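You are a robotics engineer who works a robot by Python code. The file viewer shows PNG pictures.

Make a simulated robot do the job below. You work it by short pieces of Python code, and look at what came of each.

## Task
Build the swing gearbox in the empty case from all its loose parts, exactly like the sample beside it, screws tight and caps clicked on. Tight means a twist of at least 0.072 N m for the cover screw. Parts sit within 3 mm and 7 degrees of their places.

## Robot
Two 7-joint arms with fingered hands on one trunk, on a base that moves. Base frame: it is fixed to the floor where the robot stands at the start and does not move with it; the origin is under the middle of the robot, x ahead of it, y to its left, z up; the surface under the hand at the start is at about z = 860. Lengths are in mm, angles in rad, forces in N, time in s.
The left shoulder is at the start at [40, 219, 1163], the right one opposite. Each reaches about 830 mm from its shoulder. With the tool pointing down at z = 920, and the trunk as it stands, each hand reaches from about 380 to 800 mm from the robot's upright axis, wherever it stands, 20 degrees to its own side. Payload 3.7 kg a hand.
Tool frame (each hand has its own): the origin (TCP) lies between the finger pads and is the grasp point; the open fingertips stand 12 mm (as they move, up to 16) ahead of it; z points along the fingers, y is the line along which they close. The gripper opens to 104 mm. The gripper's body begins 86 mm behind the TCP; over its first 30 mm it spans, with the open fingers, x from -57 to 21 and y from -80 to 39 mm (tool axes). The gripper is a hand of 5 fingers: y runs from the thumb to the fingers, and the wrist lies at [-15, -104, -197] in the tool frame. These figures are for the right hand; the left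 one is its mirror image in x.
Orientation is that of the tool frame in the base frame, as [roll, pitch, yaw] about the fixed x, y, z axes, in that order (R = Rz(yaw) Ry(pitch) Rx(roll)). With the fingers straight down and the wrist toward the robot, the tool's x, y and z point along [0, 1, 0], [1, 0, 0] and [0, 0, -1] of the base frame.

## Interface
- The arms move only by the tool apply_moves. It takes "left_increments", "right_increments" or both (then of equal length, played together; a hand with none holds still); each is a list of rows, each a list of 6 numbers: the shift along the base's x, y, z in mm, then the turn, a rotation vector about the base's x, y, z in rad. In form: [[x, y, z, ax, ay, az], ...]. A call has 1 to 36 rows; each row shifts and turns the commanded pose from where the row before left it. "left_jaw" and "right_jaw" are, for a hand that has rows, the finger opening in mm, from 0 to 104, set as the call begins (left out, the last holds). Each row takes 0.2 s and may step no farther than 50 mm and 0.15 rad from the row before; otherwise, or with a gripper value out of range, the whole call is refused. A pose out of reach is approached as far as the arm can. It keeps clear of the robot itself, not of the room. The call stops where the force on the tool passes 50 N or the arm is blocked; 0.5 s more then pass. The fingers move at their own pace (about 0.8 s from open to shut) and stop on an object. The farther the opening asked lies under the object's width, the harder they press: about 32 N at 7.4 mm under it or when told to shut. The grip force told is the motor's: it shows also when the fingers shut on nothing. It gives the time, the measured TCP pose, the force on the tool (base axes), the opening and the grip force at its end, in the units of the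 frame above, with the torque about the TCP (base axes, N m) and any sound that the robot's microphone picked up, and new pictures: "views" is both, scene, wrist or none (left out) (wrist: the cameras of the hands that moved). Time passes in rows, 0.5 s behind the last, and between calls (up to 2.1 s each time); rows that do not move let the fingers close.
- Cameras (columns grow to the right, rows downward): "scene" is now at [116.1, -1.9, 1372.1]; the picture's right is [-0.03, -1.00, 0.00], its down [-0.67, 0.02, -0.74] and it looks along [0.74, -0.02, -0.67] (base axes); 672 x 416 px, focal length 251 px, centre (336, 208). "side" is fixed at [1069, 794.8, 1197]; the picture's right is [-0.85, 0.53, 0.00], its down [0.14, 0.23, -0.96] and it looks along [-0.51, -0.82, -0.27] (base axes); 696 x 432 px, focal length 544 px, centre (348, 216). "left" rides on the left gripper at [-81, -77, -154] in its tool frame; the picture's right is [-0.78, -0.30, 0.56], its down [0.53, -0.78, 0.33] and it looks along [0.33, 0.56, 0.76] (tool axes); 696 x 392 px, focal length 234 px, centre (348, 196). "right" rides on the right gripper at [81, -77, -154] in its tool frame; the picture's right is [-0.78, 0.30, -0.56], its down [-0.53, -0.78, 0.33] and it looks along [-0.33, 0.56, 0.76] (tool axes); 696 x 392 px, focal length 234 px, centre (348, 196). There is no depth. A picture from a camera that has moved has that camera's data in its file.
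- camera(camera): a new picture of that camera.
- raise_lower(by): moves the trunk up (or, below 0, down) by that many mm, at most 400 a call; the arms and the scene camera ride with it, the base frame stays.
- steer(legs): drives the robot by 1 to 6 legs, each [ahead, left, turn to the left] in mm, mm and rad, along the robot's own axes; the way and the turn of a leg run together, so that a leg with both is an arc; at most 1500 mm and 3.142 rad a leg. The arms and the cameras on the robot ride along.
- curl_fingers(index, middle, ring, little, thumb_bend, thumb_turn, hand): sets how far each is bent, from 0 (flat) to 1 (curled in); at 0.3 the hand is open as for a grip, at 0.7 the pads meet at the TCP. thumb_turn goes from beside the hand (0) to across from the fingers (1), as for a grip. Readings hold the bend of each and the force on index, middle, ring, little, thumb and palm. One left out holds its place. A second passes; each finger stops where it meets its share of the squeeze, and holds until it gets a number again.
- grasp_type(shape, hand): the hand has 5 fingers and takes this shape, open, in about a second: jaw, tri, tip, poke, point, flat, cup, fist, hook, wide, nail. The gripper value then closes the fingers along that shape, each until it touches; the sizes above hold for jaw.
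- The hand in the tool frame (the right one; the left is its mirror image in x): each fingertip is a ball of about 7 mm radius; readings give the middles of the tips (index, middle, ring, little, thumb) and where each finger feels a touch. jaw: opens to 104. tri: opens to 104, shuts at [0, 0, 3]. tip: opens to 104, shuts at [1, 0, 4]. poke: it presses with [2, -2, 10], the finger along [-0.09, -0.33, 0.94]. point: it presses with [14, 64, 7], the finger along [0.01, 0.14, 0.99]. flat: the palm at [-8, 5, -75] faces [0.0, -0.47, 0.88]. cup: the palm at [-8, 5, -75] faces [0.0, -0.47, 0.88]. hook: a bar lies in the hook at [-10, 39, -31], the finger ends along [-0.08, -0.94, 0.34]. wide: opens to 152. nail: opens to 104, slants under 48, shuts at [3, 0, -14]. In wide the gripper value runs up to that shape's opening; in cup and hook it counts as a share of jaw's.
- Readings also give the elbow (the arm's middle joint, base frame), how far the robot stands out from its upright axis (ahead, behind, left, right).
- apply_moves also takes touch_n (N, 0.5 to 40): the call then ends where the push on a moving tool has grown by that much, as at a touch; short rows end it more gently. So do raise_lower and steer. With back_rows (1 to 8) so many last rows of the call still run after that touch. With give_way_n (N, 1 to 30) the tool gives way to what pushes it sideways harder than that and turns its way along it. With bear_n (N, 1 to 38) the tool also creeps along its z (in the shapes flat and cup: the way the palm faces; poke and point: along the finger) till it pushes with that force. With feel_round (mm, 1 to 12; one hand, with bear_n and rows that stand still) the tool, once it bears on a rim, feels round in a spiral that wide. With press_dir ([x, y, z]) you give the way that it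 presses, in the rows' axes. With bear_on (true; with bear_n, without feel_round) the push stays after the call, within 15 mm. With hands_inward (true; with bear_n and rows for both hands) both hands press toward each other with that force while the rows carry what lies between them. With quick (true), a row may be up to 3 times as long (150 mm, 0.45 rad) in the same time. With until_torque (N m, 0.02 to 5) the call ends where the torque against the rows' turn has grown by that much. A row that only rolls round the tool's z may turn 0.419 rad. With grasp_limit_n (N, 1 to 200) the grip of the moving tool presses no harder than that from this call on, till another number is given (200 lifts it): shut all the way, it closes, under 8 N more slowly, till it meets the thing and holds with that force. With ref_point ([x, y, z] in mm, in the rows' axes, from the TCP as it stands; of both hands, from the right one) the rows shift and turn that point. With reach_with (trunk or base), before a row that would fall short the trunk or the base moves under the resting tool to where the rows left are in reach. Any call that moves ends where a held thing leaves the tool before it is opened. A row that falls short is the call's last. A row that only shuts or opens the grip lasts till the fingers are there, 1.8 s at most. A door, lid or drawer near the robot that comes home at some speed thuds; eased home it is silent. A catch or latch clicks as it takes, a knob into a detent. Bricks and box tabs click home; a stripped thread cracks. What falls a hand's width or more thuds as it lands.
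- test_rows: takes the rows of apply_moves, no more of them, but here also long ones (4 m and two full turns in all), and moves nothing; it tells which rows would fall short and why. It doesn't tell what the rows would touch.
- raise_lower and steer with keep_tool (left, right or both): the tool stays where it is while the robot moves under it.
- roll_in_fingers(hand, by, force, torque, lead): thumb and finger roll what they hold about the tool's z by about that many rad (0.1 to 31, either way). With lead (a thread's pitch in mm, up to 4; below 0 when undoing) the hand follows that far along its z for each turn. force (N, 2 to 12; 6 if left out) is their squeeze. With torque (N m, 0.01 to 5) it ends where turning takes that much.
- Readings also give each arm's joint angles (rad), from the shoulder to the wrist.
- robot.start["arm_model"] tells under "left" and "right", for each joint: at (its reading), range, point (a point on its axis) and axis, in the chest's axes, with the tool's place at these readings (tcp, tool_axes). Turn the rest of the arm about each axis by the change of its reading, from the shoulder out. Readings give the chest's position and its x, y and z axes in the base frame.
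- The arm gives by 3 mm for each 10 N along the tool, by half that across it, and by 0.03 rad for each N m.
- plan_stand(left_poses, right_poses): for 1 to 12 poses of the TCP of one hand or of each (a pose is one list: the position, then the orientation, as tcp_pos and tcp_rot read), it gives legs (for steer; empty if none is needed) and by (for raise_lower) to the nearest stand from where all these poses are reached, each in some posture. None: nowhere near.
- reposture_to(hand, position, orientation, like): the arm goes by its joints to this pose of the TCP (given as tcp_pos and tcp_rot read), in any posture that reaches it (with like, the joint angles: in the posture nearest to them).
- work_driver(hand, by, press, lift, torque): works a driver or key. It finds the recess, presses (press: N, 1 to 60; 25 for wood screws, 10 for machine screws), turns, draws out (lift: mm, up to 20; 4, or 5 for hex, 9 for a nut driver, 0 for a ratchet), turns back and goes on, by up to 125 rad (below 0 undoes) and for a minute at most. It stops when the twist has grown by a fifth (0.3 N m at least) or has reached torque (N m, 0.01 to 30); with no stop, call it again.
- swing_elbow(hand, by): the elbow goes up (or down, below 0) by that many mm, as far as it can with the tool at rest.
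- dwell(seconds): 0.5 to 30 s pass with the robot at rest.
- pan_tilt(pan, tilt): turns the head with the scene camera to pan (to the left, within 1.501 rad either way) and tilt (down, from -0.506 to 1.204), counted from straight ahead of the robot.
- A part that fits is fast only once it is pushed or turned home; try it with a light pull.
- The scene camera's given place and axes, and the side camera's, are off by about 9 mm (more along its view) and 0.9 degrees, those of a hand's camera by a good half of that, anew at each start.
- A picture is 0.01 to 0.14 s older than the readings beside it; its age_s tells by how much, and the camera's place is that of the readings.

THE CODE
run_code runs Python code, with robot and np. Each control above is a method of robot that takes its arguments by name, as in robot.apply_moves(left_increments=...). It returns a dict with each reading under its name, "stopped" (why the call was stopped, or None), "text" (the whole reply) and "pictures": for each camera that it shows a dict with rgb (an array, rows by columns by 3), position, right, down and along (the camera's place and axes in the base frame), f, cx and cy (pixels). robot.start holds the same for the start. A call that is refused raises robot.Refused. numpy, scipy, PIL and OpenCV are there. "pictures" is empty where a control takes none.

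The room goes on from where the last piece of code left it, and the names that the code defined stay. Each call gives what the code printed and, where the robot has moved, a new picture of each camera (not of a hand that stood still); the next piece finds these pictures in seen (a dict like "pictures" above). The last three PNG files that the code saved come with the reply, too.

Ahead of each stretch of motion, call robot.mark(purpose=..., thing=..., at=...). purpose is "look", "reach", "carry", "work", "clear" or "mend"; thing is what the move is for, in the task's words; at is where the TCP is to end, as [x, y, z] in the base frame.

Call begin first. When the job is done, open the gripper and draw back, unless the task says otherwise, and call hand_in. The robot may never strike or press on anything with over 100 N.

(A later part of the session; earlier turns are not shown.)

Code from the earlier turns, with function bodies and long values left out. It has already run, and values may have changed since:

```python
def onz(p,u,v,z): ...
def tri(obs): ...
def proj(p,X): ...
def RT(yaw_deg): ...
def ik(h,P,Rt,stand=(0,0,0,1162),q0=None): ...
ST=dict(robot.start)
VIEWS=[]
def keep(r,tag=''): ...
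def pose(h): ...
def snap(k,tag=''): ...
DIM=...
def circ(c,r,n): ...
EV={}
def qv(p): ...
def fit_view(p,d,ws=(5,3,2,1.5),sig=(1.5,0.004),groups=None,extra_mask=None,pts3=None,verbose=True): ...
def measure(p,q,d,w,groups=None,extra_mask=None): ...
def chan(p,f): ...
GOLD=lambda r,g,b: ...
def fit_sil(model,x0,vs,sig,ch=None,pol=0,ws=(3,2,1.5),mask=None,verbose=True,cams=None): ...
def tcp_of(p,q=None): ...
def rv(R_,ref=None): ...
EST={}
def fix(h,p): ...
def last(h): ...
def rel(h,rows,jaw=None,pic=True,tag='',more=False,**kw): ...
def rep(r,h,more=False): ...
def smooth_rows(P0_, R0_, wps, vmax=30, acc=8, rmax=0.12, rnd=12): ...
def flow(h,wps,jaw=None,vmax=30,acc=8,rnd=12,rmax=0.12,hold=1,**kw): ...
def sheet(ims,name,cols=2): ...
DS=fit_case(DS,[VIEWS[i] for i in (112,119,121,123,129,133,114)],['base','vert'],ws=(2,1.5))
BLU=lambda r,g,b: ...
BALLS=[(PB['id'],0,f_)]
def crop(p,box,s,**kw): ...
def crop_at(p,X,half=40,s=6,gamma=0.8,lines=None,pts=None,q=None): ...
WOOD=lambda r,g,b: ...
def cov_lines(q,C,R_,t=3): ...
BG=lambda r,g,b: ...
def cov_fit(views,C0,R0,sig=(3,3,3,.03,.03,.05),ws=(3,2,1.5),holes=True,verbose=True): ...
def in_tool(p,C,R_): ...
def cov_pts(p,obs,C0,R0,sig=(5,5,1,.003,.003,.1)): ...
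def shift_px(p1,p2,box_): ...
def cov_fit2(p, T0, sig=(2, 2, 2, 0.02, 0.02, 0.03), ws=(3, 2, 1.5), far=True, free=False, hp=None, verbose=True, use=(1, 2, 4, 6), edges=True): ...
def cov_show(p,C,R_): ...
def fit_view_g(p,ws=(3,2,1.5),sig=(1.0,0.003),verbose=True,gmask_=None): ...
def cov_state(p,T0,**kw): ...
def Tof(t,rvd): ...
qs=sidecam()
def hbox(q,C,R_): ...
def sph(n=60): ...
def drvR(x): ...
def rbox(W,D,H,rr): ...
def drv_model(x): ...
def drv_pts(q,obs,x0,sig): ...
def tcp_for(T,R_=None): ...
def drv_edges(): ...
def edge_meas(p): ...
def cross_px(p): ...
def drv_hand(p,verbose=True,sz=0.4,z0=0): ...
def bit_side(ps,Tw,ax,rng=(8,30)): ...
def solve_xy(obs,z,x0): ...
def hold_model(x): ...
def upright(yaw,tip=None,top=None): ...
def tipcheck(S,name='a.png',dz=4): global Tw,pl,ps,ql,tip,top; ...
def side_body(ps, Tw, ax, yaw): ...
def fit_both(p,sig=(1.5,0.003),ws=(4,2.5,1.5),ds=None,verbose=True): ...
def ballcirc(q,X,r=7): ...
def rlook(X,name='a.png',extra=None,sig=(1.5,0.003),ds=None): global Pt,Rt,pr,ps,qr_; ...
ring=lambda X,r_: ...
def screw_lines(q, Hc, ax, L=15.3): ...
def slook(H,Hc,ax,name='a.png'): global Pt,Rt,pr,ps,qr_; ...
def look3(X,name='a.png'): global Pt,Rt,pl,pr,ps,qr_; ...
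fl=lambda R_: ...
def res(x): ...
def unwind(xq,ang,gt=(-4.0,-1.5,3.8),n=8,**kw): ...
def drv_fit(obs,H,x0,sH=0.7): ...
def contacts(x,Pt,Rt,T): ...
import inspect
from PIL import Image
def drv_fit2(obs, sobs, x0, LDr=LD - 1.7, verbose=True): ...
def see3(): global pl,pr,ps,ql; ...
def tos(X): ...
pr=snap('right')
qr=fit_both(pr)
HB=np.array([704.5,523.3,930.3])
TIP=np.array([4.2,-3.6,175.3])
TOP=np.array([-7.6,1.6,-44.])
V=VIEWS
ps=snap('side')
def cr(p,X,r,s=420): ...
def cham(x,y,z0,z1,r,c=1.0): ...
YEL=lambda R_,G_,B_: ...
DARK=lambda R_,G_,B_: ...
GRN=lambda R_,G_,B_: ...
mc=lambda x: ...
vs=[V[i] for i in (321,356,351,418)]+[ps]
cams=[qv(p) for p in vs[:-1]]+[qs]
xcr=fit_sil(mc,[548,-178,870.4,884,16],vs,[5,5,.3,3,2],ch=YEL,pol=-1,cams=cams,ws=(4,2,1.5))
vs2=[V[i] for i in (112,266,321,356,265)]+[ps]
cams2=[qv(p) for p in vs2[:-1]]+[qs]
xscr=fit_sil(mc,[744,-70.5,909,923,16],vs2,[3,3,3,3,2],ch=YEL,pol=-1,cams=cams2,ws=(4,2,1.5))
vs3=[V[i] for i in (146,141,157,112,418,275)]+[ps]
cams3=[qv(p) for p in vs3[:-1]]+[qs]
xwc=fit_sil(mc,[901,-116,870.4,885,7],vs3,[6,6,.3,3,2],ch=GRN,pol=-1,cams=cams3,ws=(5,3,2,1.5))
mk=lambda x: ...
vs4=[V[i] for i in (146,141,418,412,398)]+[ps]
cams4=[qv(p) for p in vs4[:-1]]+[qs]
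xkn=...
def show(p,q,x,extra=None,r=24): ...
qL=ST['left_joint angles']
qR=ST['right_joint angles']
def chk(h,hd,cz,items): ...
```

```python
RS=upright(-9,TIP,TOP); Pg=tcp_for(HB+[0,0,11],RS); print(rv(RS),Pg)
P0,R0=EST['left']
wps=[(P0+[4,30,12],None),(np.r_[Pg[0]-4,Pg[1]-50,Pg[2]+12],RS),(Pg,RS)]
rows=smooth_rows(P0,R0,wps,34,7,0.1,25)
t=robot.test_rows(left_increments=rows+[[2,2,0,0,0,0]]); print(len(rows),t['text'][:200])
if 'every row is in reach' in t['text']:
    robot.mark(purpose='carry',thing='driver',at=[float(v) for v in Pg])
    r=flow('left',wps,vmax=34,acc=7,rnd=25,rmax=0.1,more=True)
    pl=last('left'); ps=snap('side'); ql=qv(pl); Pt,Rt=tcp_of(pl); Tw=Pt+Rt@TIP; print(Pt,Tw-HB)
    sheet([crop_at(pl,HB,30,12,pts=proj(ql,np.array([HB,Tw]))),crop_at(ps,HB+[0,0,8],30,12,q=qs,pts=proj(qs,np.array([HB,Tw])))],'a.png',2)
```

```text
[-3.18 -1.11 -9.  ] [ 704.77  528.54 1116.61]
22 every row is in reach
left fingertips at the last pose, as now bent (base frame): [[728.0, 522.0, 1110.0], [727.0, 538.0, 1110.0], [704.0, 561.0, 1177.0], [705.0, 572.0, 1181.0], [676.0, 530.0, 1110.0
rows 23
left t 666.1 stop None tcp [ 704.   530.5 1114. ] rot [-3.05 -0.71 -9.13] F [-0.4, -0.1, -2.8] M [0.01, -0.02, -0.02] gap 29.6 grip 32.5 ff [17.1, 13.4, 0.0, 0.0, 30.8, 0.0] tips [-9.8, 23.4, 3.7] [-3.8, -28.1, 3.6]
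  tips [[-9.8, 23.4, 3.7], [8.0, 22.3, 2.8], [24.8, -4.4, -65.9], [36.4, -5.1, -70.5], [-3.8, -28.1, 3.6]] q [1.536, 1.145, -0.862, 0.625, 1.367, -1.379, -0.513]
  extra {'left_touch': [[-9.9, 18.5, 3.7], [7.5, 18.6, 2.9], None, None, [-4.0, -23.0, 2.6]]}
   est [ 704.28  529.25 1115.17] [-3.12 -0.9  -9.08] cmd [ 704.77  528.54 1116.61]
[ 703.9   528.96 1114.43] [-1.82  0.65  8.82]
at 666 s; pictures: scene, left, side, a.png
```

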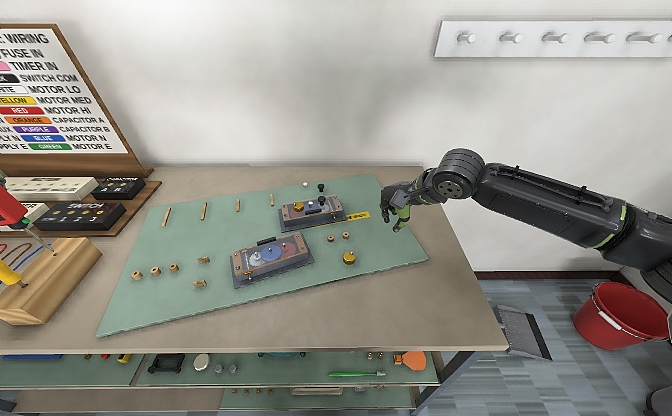

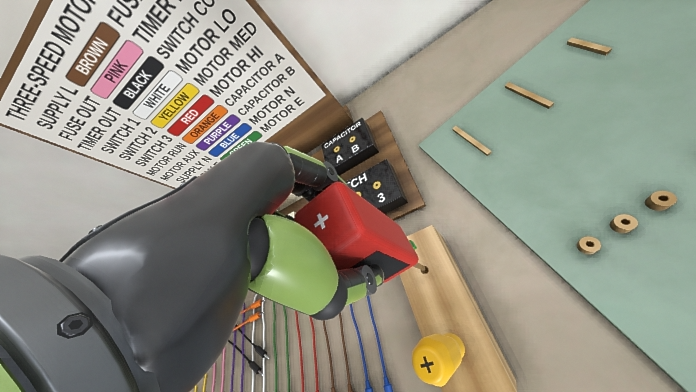

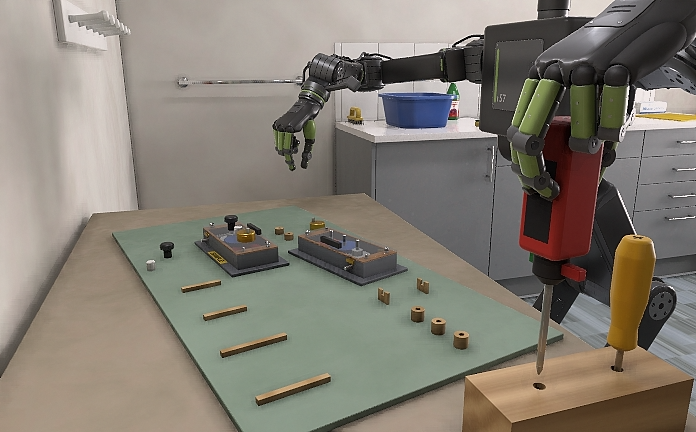

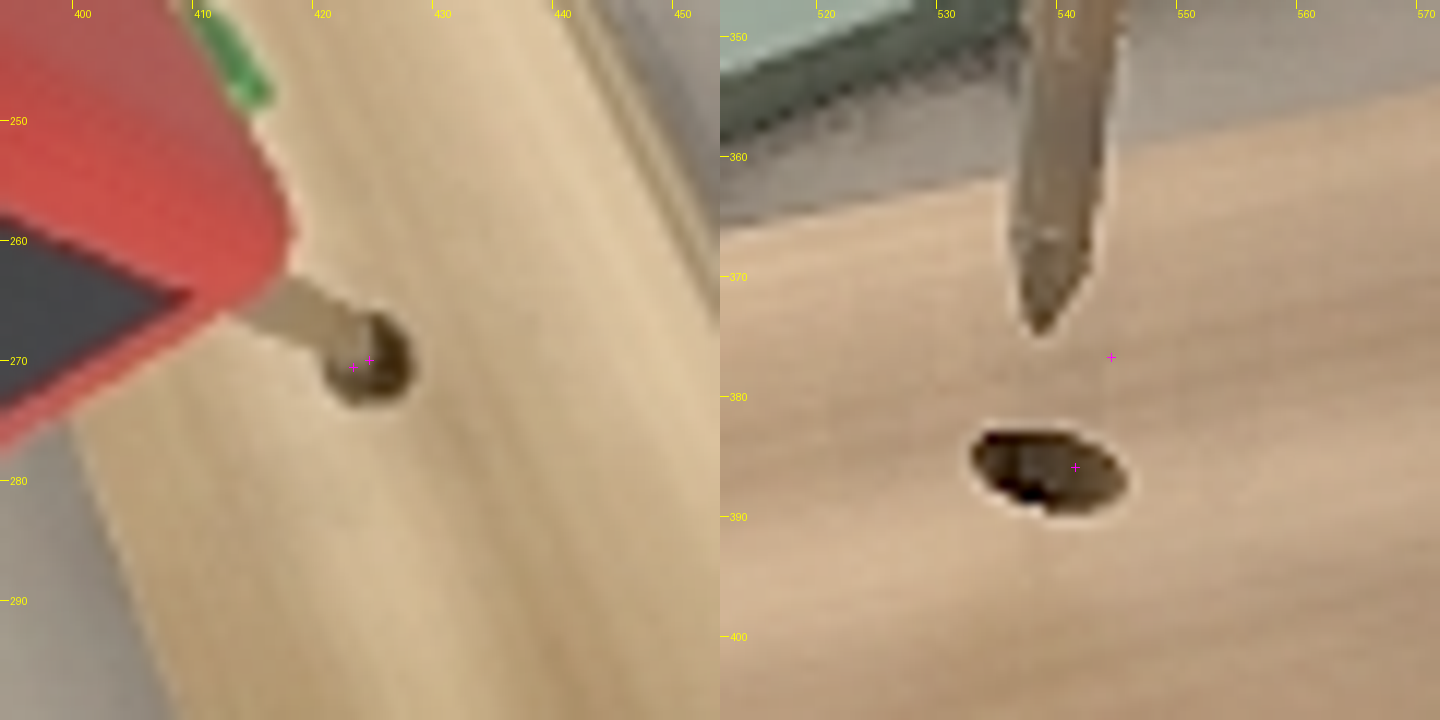

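```python
A=tri([(ql,425.0,269.2),(qs,538.7,375.0)]); B=tri([(ql,424.7,270.0),(qs,539.4,386.3)]); print(A,B,A[0]-B[0])
sheet([crop(pl,(280,160,440,300),6,gamma=0.8),crop(ps,(500,230,620,400),5,gamma=0.8,pts=proj(qs,np.array([A[0]+[0,0,k] for k in (0,30,60,80,110)])))],'b.png',2)
```

```text
(array([703.77, 520.2 , 938.94]), [[0.3, -0.9], [1.5, 0.3]]) (array([705.27, 522.77, 929.75]), [[0.2, -0.7], [1.1, 0.2]]) [-1.5  -2.56  9.19]
at 666 s; pictures: b.png
```

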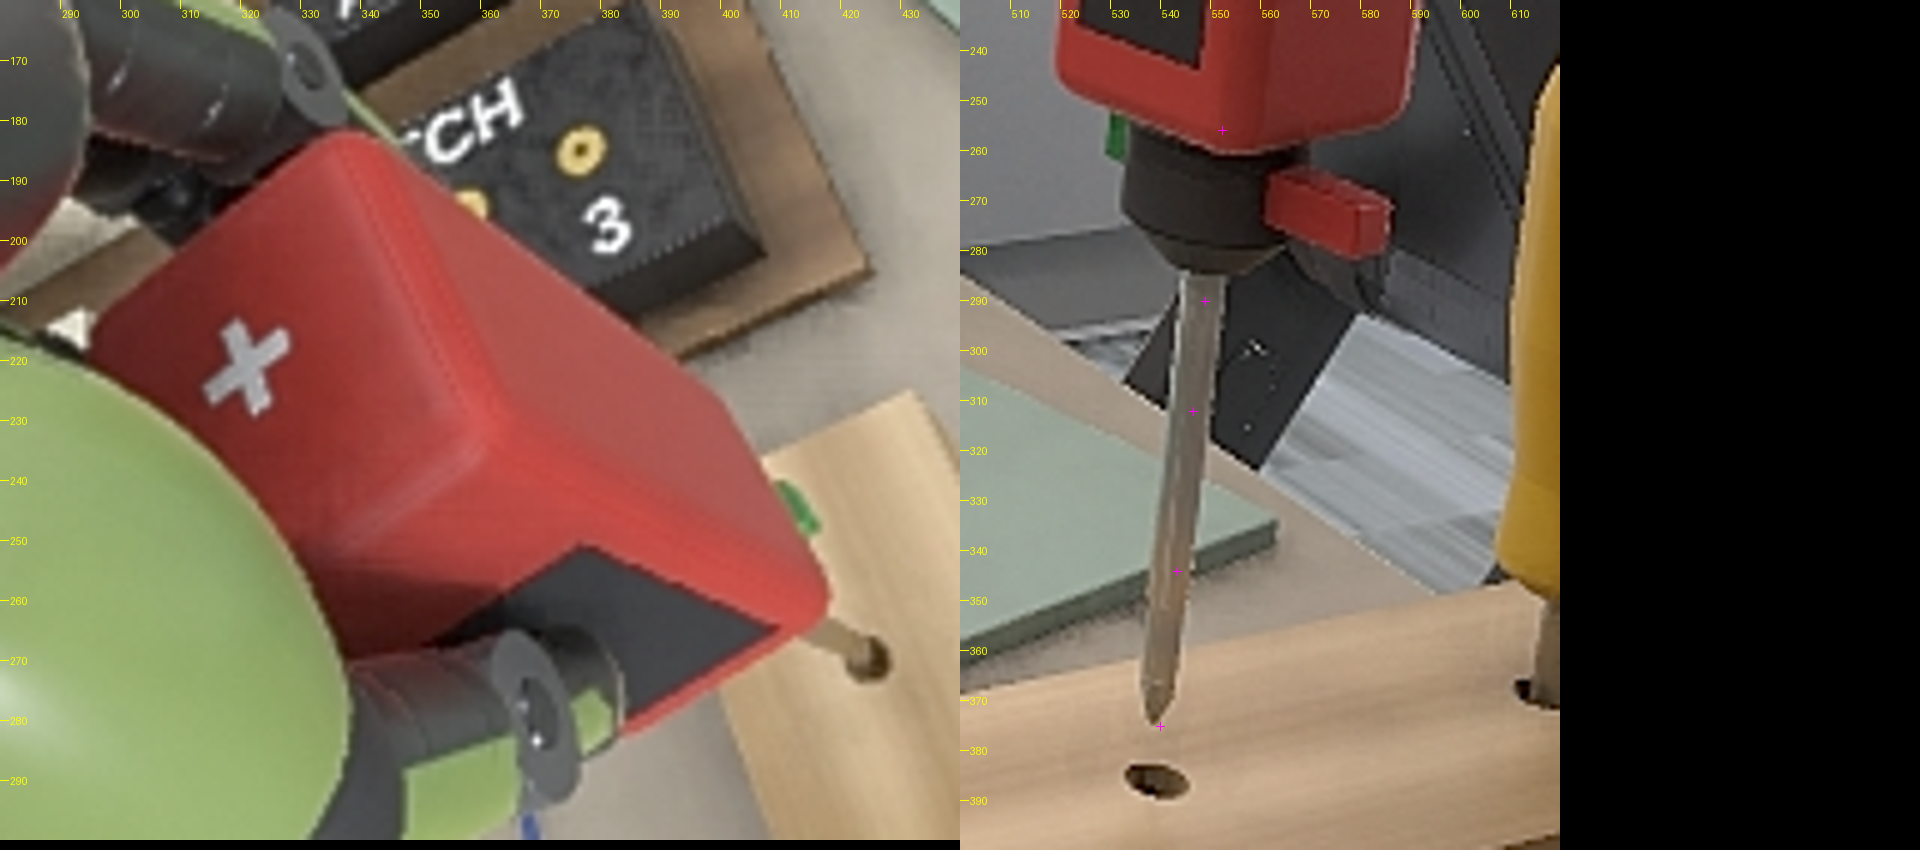

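```python
robot.mark(purpose='carry',thing='driver',at=[705.5,532,1040])
r=rel('left',[[1.0,1.7,-2],[0.5,0.9,-3.5],[0,0,-5]]+[[0,0,-5]]*12+[[0,0,-3],[0,0,-2.5],[0,0,-2],[0,0,-2]],touch_n=3.5,more=True)
pl=last('left'); ps=snap('side')
sheet([crop(ps,(480,220,660,420),4,gamma=0.8),crop(VIEWS[287],(480,220,660,420),4,gamma=0.8)],'a.png',2)
```

```text
left t 670.4 stop stopped in row 19 (left hand): the force on the tool changed by as much as was asked; the commanded pose now lies on the row's line, as far along as the tool got tcp [ 705.3  532.5 1038.2] rot [-3.05 -0.71 -9.13] F [-1.1, -0.6, -1.7] M [-0.02, 0.02, 0.03] gap 29.7 grip 31.8 ff [16.1, 15.2, 0.1, 0.0, 31.4, 0.1] tips [-7.9, 23.1, 5.1] [-4.0, -28.1, 2.2]
  tips [[-7.9, 23.1, 5.1], [8.0, 22.3, 2.8], [24.8, -4.4, -65.9], [36.4, -5.1, -70.5], [-4.0, -28.1, 2.2]] q [1.285, 1.185, -0.843, 0.674, 1.511, -1.21, -0.536]
  extra {'left_touch': [[-7.3, 19.0, 4.3], [7.3, 18.1, 2.8], None, None, [-3.9, -23.4, 2.9]], 'stopped in row 19 (left hand)': "the force on the tool changed by as much as was asked; the commanded pose now lies on the row's line, as far along as the tool got"}
   est [ 705.37  532.05 1038.42] [-3.07 -0.71 -9.1 ] cmd [ 705.78  531.85 1035.17]
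at 670 s; pictures: scene, left, side, a.png
```

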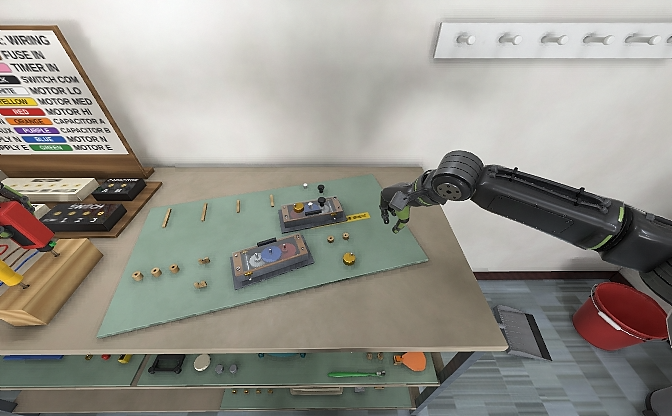

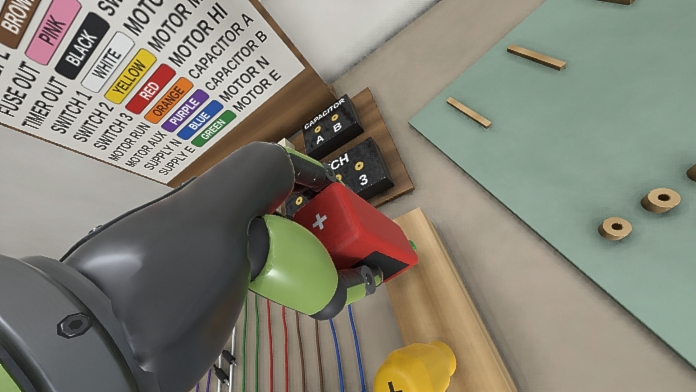

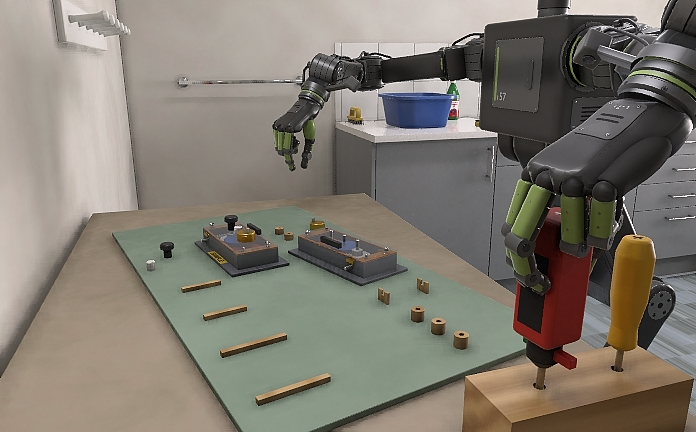

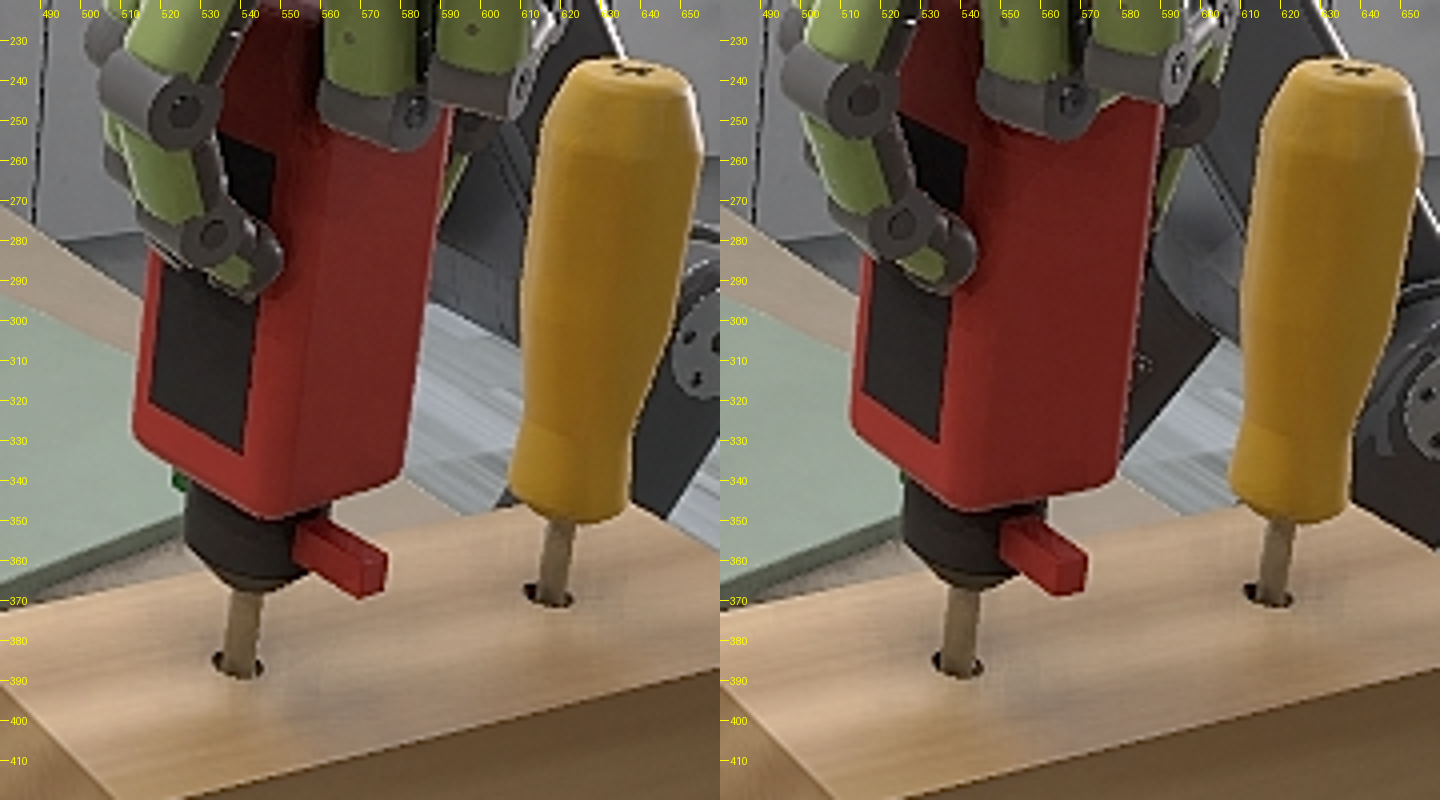

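```python
P0,R0=EST['left']
PLO=np.array([480,260,1000.]); RLO=RT(-5)
wps=[(P0+[0,0,80],None),(np.array([660,420,1118.]),RT(-7)),(PLO,RLO)]
rows=smooth_rows(P0,R0,wps,40,9,0.1,14)
t=robot.test_rows(left_increments=rows); print(len(rows),t['text'][:200])
print(np.cumsum(np.array(rows)[:,:3],0)[:9].round(0))
if 'every row is in reach' in t['text']:
    robot.mark(purpose='clear',thing='driver',at=[float(v) for v in PLO])
    r=rel('left',[[0]*6]*3+rows+[[0]*6],jaw=64,more=True)
    pl=last('left'); ps=snap('side')
    sheet([crop(ps,(480,190,660,420),4,gamma=0.8),crop(VIEWS[1],(480,190,660,420),4,gamma=0.8)],'a.png',2)
```

```text
16 every row is in reach
left fingertips at the last pose, as now bent (base frame): [[501.0, 251.0, 996.0], [502.0, 267.0, 997.0], [477.0, 286.0, 1066.0], [477.0, 297.0, 1070.0], [451.0, 260.0, 997.0]]
[[   0.    0.    8.]
 [   0.    0.   26.]
 [   0.    0.   50.]
 [  -2.   -6.   78.]
 [ -16.  -39.   80.]
 [ -30.  -74.   80.]
 [ -44. -108.   79.]
 [ -68. -132.   65.]
 [ -93. -155.   48.]]
left t 676.3 stop None tcp [ 479.   260.7 1000.3] rot [-0.06 -0.09 -4.97] F [0.0, -0.7, -0.1] M [-0.01, 0.03, 0.01] gap 65.6 grip 0.2 ff [0.1, 0.0, 0.1, 0.1, 0.1, 0.1] tips [-9.3, 39.1, 4.5] [-0.4, -39.9, 3.3]
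  tips [[-9.3, 39.1, 4.5], [9.1, 38.2, 4.6], [24.8, -7.3, -55.3], [35.9, -8.0, -61.9], [-0.4, -39.9, 3.3]] q [1.044, 1.705, -1.147, 2.445, 0.972, -1.087, 1.077]
   est [ 479.55  259.92 1000.29] [-0.06 -0.08 -4.98] cmd [ 480.  260. 1000.]
at 676 s; pictures: scene, left, side, a.png
```

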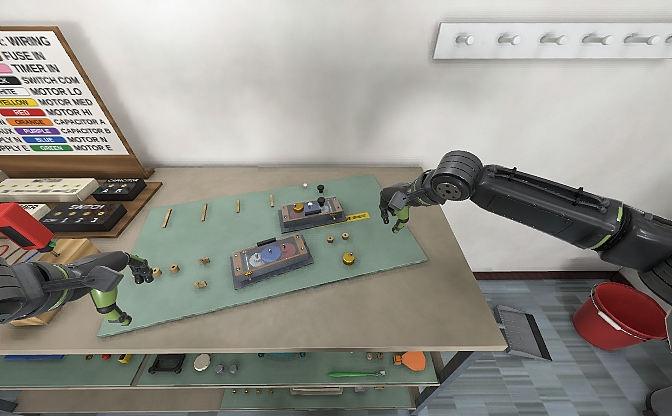

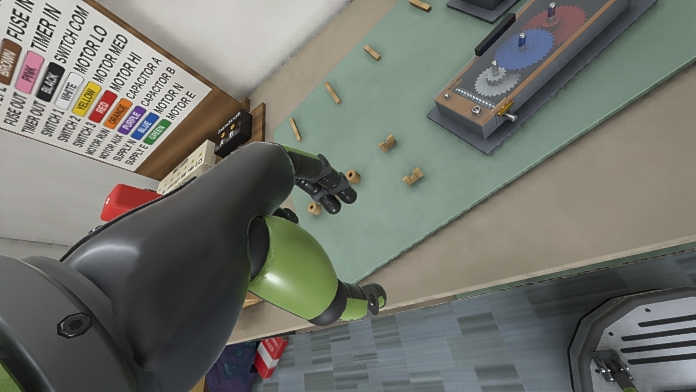

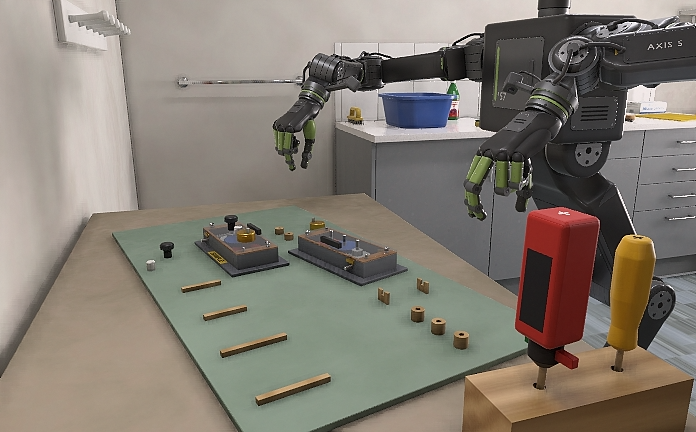

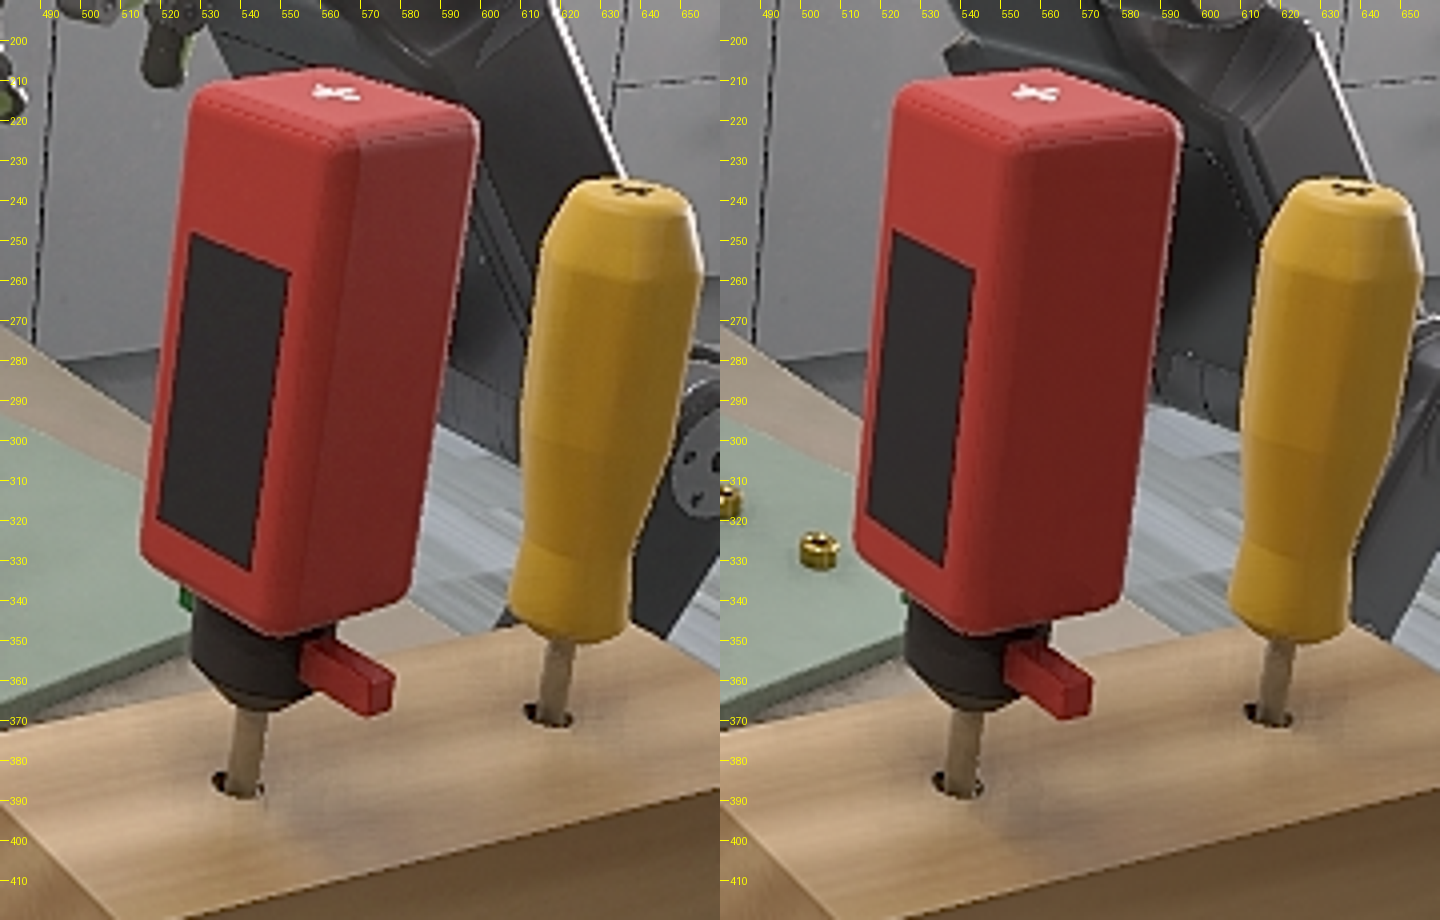

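```python
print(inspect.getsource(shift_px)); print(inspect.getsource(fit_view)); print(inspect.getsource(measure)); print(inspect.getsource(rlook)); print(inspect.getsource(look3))
sv=[v['id'] for v in VIEWS if v['cam']=='side']; print(sv[-40:])
a=np.asarray(ps['rgb'],float); 
ims=[]
for i in (287,368,385):
    b=np.asarray(VIEWS[i]['rgb'],float); print(VIEWS[i]['cam'])
    d=np.clip(128+3*(a/a[300:330,150:200].mean((0,1))-b/b[300:330,150:200].mean((0,1)))*130,0,255).astype(np.uint8)
    ims.append(Image.fromarray(d[205:295,185:415]).resize((920,360),Image.BICUBIC))
sheet(ims,'a.png',1)
```

```text
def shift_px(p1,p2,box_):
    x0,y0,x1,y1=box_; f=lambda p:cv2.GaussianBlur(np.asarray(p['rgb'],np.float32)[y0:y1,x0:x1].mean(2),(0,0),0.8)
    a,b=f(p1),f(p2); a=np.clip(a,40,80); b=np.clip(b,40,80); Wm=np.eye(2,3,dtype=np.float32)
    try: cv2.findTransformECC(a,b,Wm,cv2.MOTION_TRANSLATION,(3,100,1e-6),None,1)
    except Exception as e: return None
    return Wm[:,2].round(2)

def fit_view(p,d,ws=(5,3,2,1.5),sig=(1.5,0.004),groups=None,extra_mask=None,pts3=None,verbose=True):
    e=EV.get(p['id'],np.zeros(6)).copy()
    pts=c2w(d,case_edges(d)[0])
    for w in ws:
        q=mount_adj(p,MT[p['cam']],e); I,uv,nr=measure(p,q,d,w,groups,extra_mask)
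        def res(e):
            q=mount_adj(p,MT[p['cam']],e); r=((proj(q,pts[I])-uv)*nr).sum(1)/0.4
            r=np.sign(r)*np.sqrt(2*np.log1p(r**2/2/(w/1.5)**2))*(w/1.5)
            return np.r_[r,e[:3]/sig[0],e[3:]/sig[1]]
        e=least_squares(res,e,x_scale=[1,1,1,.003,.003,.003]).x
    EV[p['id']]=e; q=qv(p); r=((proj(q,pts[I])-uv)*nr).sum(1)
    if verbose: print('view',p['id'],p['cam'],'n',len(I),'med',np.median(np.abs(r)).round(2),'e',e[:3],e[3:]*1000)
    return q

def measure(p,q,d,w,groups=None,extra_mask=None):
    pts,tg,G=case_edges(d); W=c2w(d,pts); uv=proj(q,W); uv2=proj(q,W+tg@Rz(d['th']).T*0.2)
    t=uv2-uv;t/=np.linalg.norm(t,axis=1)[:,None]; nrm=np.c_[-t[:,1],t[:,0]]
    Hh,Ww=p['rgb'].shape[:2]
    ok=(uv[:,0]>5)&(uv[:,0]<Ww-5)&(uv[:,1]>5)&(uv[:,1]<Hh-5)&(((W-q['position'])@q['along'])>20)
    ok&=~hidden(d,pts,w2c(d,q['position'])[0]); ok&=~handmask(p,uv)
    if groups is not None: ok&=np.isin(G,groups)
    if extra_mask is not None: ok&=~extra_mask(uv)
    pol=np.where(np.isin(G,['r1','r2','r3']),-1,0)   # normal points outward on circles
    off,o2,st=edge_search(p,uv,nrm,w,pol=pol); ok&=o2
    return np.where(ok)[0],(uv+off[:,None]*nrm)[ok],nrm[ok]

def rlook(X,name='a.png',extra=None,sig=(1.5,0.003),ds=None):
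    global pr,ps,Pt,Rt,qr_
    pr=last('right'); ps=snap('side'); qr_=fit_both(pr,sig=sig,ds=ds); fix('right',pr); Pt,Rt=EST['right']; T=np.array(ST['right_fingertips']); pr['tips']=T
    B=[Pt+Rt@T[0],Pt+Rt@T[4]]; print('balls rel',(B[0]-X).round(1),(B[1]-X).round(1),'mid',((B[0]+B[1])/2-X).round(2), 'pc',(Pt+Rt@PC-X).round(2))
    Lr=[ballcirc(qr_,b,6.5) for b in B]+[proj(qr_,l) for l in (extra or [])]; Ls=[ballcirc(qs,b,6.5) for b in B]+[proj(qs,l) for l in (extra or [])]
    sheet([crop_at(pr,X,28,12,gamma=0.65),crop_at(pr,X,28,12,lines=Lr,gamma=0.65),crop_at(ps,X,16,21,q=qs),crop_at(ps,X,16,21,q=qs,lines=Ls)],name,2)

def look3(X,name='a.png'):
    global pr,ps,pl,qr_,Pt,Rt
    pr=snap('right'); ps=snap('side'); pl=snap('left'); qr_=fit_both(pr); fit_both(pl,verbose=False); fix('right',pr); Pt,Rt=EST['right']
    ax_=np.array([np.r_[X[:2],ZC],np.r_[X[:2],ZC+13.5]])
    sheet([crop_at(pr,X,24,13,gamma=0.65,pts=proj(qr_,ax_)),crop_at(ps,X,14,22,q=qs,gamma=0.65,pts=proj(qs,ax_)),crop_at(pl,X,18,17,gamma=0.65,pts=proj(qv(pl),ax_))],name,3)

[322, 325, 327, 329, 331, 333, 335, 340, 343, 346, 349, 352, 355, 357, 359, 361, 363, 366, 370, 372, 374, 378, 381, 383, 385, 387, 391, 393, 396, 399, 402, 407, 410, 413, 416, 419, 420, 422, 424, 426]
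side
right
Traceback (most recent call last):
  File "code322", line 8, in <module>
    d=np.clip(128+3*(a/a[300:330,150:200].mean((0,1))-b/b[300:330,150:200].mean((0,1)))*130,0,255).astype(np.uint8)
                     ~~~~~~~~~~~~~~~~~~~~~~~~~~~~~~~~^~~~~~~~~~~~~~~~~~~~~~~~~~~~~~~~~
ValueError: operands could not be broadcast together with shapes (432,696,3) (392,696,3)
at 676 s; pictures: none, as the robot has not moved
```

```python
ims=[]
for i in (287,370,391):
    b=np.asarray(VIEWS[i]['rgb'],float)
    d=np.clip(128+3*(a/a[300:330,150:200].mean((0,1))-b/b[300:330,150:200].mean((0,1)))*130,0,255).astype(np.uint8)
    ims.append(Image.fromarray(d[205:295,185:415]).resize((1380,540),Image.BICUBIC))
    print(i,[shift_px(VIEWS[i],ps,bx) for bx in ((285,245,305,265),(345,270,380,290),(390,258,412,275),(190,238,210,255))])
sheet(ims,'a.png',1)
```

```text
287 [array([-0.02, -0.06], dtype=float32), array([-0.07, -0.03], dtype=float32), array([-0.04, -0.08], dtype=float32), array([0.24, 0.15], dtype=float32)]
370 [array([-0.06, -0.04], dtype=float32), array([-0.08, -0.05], dtype=float32), array([-0.04, -0.09], dtype=float32), array([-0.06, -0.01], dtype=float32)]
391 [array([-0.02, -0.  ], dtype=float32), array([-0.07, -0.02], dtype=float32), array([ 0.02, -0.03], dtype=float32), array([ 0.01, -0.02], dtype=float32)]
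at 676 s; pictures: a.png
```

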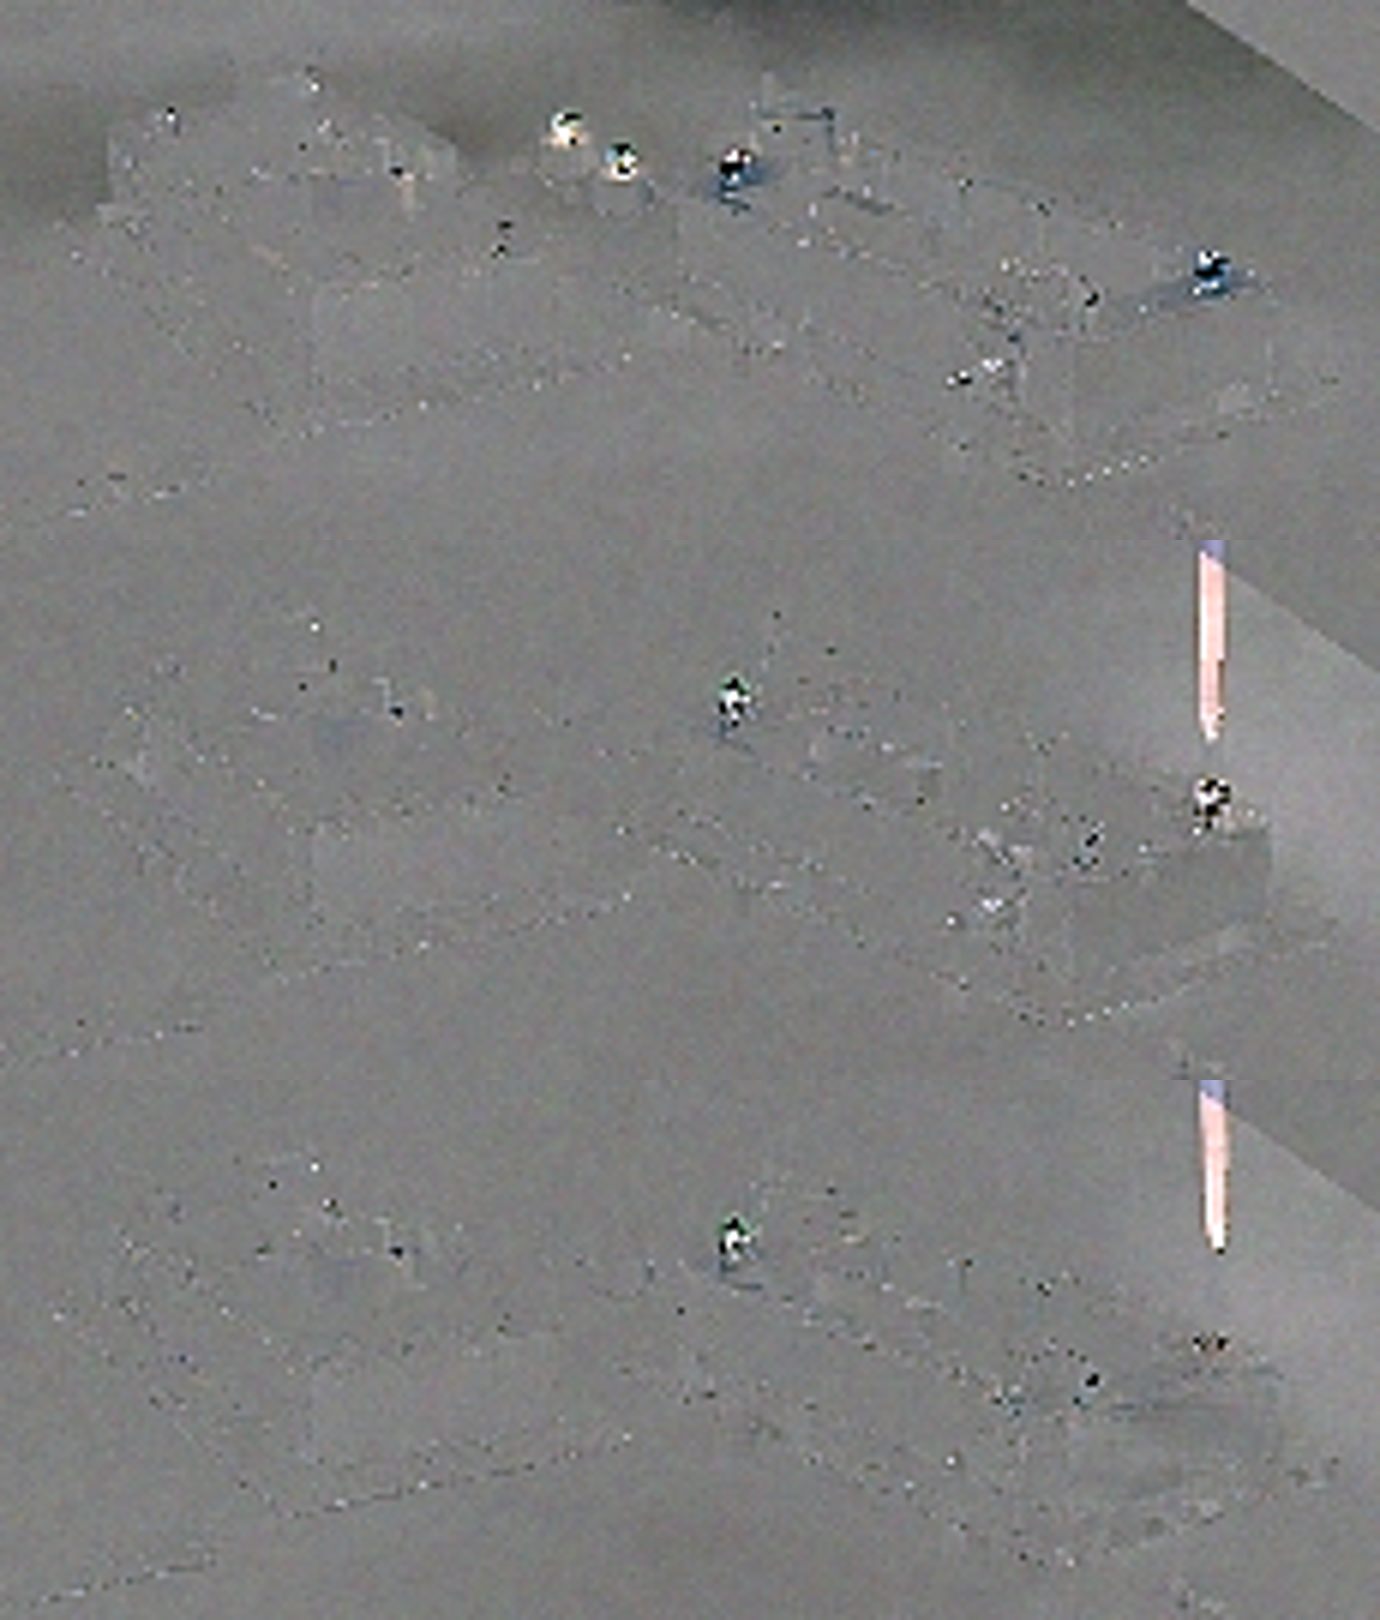

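```python
vs=[V[i] for i in (321,319,356,351,119)]+[ps]; cams=[qv(p) for p in vs[:-1]]+[qs]
X=onz(cams[0],258,332,885.2); print(X)
xcr=fit_sil(mc,[X[0],X[1],870.4,885.2,15.4],vs,[5,5,.2,.3,.15],ch=YEL,pol=-1,cams=cams,ws=(4,2,1.5))
# pins: top centre
pinL=tri([(cams[0],279.7,332.5),(cams[2],326.3,372.3),(qs,313.3,217.7)]); print('loose pin',pinL)
pinS=tri([(qv(V[112]),454.5,66.0),(qv(V[266]),395.5,41.0),(qv(V[321]),339.8,43.3),(qv(V[185]),501.3,9.3),(qs,248,228.7)]); print('sample pin',pinS)
d=pinL[0][:2]-xcr[:2]; aL=np.degrees(np.arctan2(d[1],d[0])); d2=pinS[0][:2]-xscr[:2]; aS=np.degrees(np.arctan2(d2[1],d2[0]))
aT=(aS+np.degrees(DIM['th']-DS['th'])+180)%360-180
print('loose',aL,np.hypot(*d),'sample',aS,np.hypot(*d2),'target',aT,'turn',aT-aL)
sheet([show(p,q,xcr,extra=pinL[0][None]) for p,q in zip(vs,cams)]+[show(p,q,xscr,extra=pinS[0][None]) for p,q in list(zip(vs2,cams2))],'a.png',4)
```

```text
[ 547.29 -170.69  885.2 ]
[ 548.16 -171.31  869.25  883.84   15.76] n 465 med px 0.23
loose pin (array([ 553.05, -178.82,  893.49]), [[-0.6, 0.0], [0.4, 0.1], [-0.1, -0.0]])
sample pin (array([742.99, -60.17, 930.77]), [[-0.7, 0.8], [0.9, -0.1], [0.1, -0.5], [0.1, 0.2], [-0.1, -0.2]])
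loose -56.95124567857683 8.953302148973316 sample 91.1975224877997 10.3598274192289 target -81.02686211968006 turn -24.07561644110323
at 676 s; pictures: a.png
```

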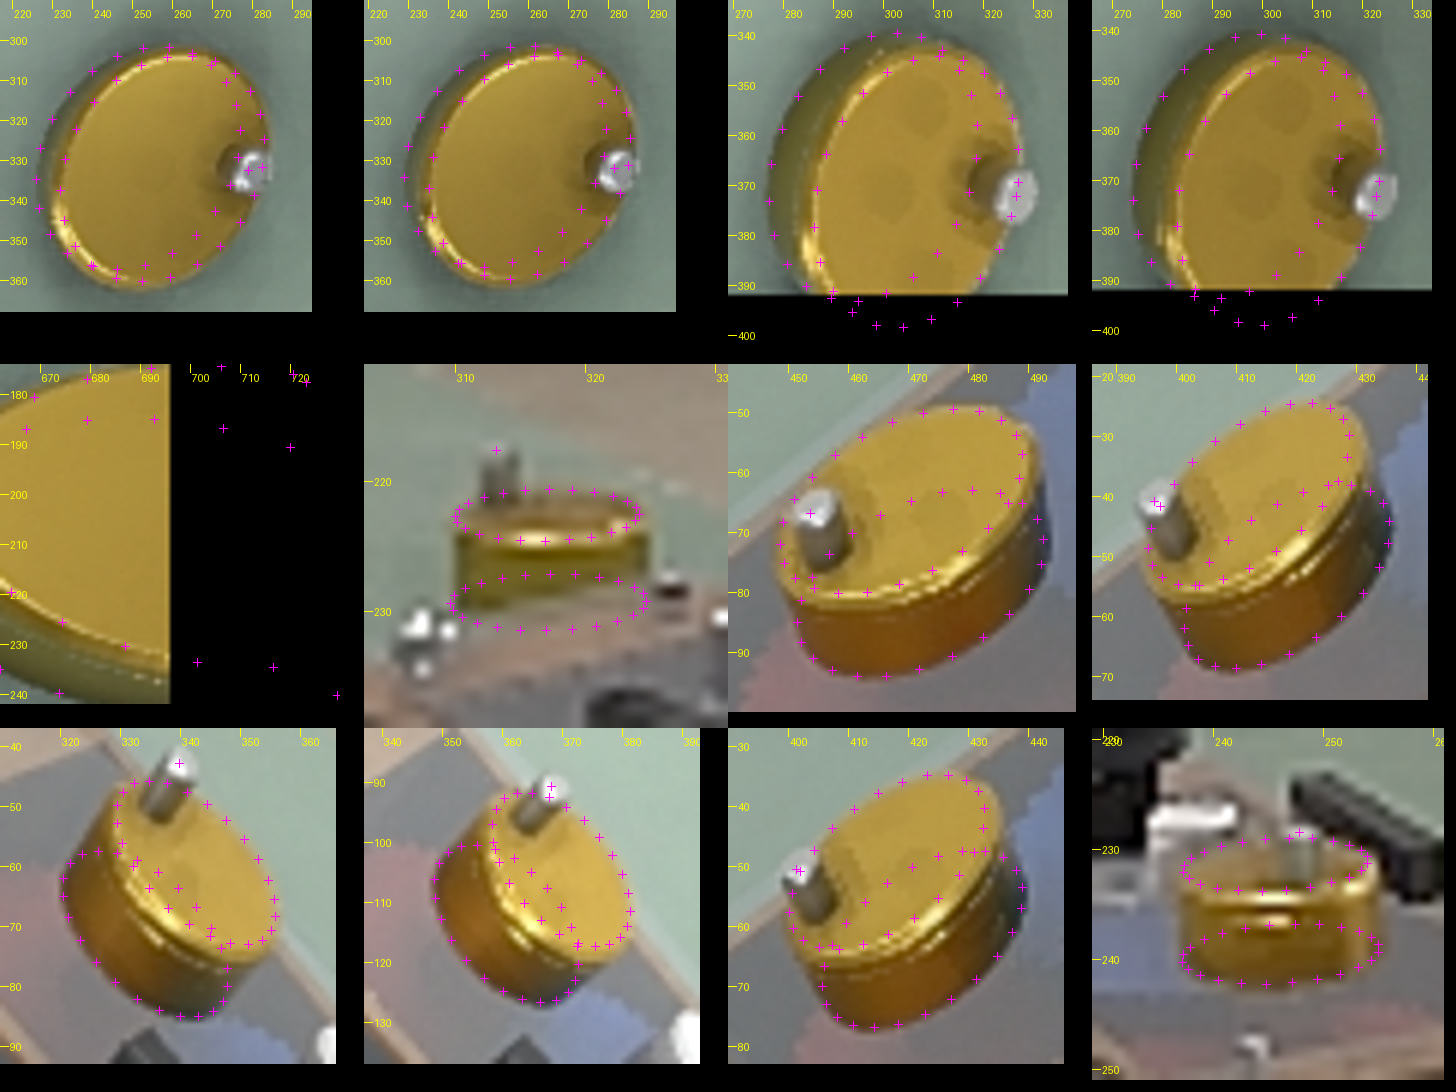

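```python
robot.mark(purpose='reach',thing='crank disc',at=[549,-171,884])
r=robot.grasp_type(shape='tri',hand='right'); keep(r); rep(r,'right',True)
EST['right']=pose('right')
RC=RT(13); CRK=np.array([548.2,-171.3,870.0])
Pg=CRK+[0,0,9.5+3.8]-RC@np.array([-0.6,-1.7,0])
P0,R0=EST['right']
wps=[(Pg+[0,0,45],RC),(Pg+[0,0,6],RC)]
rows=smooth_rows(P0,R0,wps,30,8,0.1,20)
t=robot.test_rows(right_increments=rows); print(len(rows),t['text'][:200])
r=flow('right',wps,jaw=44,vmax=30,acc=8,rnd=20,more=True)
def rl(X,extra=None,half=40,name='a.png',ds=None,sig=(1.2,0.002)):
    global pr,ps,Pt,Rt,qr,BALLS
    pr=last('right'); ps=snap('side'); qr=fit_both(pr,sig=sig,ds=ds,ws=(3,2,1.5)); fix('right',pr); Pt,Rt=EST['right']; T=np.array(ST['right_fingertips'])
    BALLS=[Pt+Rt@T[k] for k in (0,1,4)]; print('balls rel',[(b-X).round(1) for b in BALLS])
    Lr=[ballcirc(qr,b,6.8) for b in BALLS]+[proj(qr,l) for l in (extra or [])]; Ls=[ballcirc(qs,b,6.8) for b in BALLS]+[proj(qs,l) for l in (extra or [])]
    s=max(2,700//(2*half)); h2=int(half*0.6)
    sheet([crop_at(pr,X,half,s,gamma=0.65),crop_at(pr,X,half,s,lines=Lr,gamma=0.65),crop_at(ps,X,h2,700//(2*h2),q=qs),crop_at(ps,X,h2,700//(2*h2),q=qs,lines=Ls)],name,2)
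rl(CRK+[0,0,9.5],[ring(CRK,15.5),ring(CRK+[0,0,14.8],14.5)],half=55)
```

```text
right t 677.2 stop None tcp [ 539.  -268.2  990.6] rot [ 0.06 -0.03 14.91] F [-0.2, 0.1, 0.0] M [-0.03, -0.01, 0.03] gap 93.4 grip 0.0 ff [0.0, 0.0, 0.0, 0.0, 0.0, 0.1] tips [7.4, 57.2, 3.1] [-0.1, -58.5, 2.1]
  tips [[7.4, 57.2, 3.1], [-9.3, 53.4, 3.0], [-24.8, -6.4, -55.6], [-36.8, -8.3, -61.6], [-0.1, -58.5, 2.1]] q [1.401, 0.834, -1.426, 1.803, 1.145, -1.045, 0.55]
8 every row is in reach
right fingertips at the last pose, as now bent (base frame): [[604.0, -150.0, 885.0], [609.0, -167.0, 884.0], [549.0, -197.0, 944.0], [551.0, -208.0, 951.0], [493.0, -184.0, 887.
rows 9
right t 679.5 stop None tcp [ 549.1 -170.1  888.1] rot [-0.17 -0.05 13.13] F [-0.3, 0.3, 0.3] M [0.0, 0.0, -0.01] gap 44.8 grip 0.0 ff [0.1, 0.0, 0.0, 0.1, 0.1, 0.1] tips [8.7, 29.0, 3.9] [0.5, -29.0, 2.2]
  tips [[8.7, 29.0, 3.9], [-9.8, 28.9, 4.5], [-24.8, -6.4, -55.6], [-37.2, -8.2, -61.0], [0.5, -29.0, 2.2]] q [1.223, 0.564, -1.52, 1.723, 0.78, -1.018, 0.862]
   est [ 549.73 -170.33  888.91] [-0.14 -0.02 13.07] cmd [ 549.72 -170.33  889.3 ]
view 427 n [51, 29] med 0.1 e [-1.17  0.14 -0.38] [-0.84 -0.42 -0.2 ]
fix right [ 549.24 -170.56  888.91] [-0.35 -0.03 13.08]
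balls rel [array([27.3, 15.8,  5.4]), array([31.4, -2.3,  5. ]), array([-27.3,  -5.3,   7.2])]
at 680 s; pictures: scene, right, side, a.png
```

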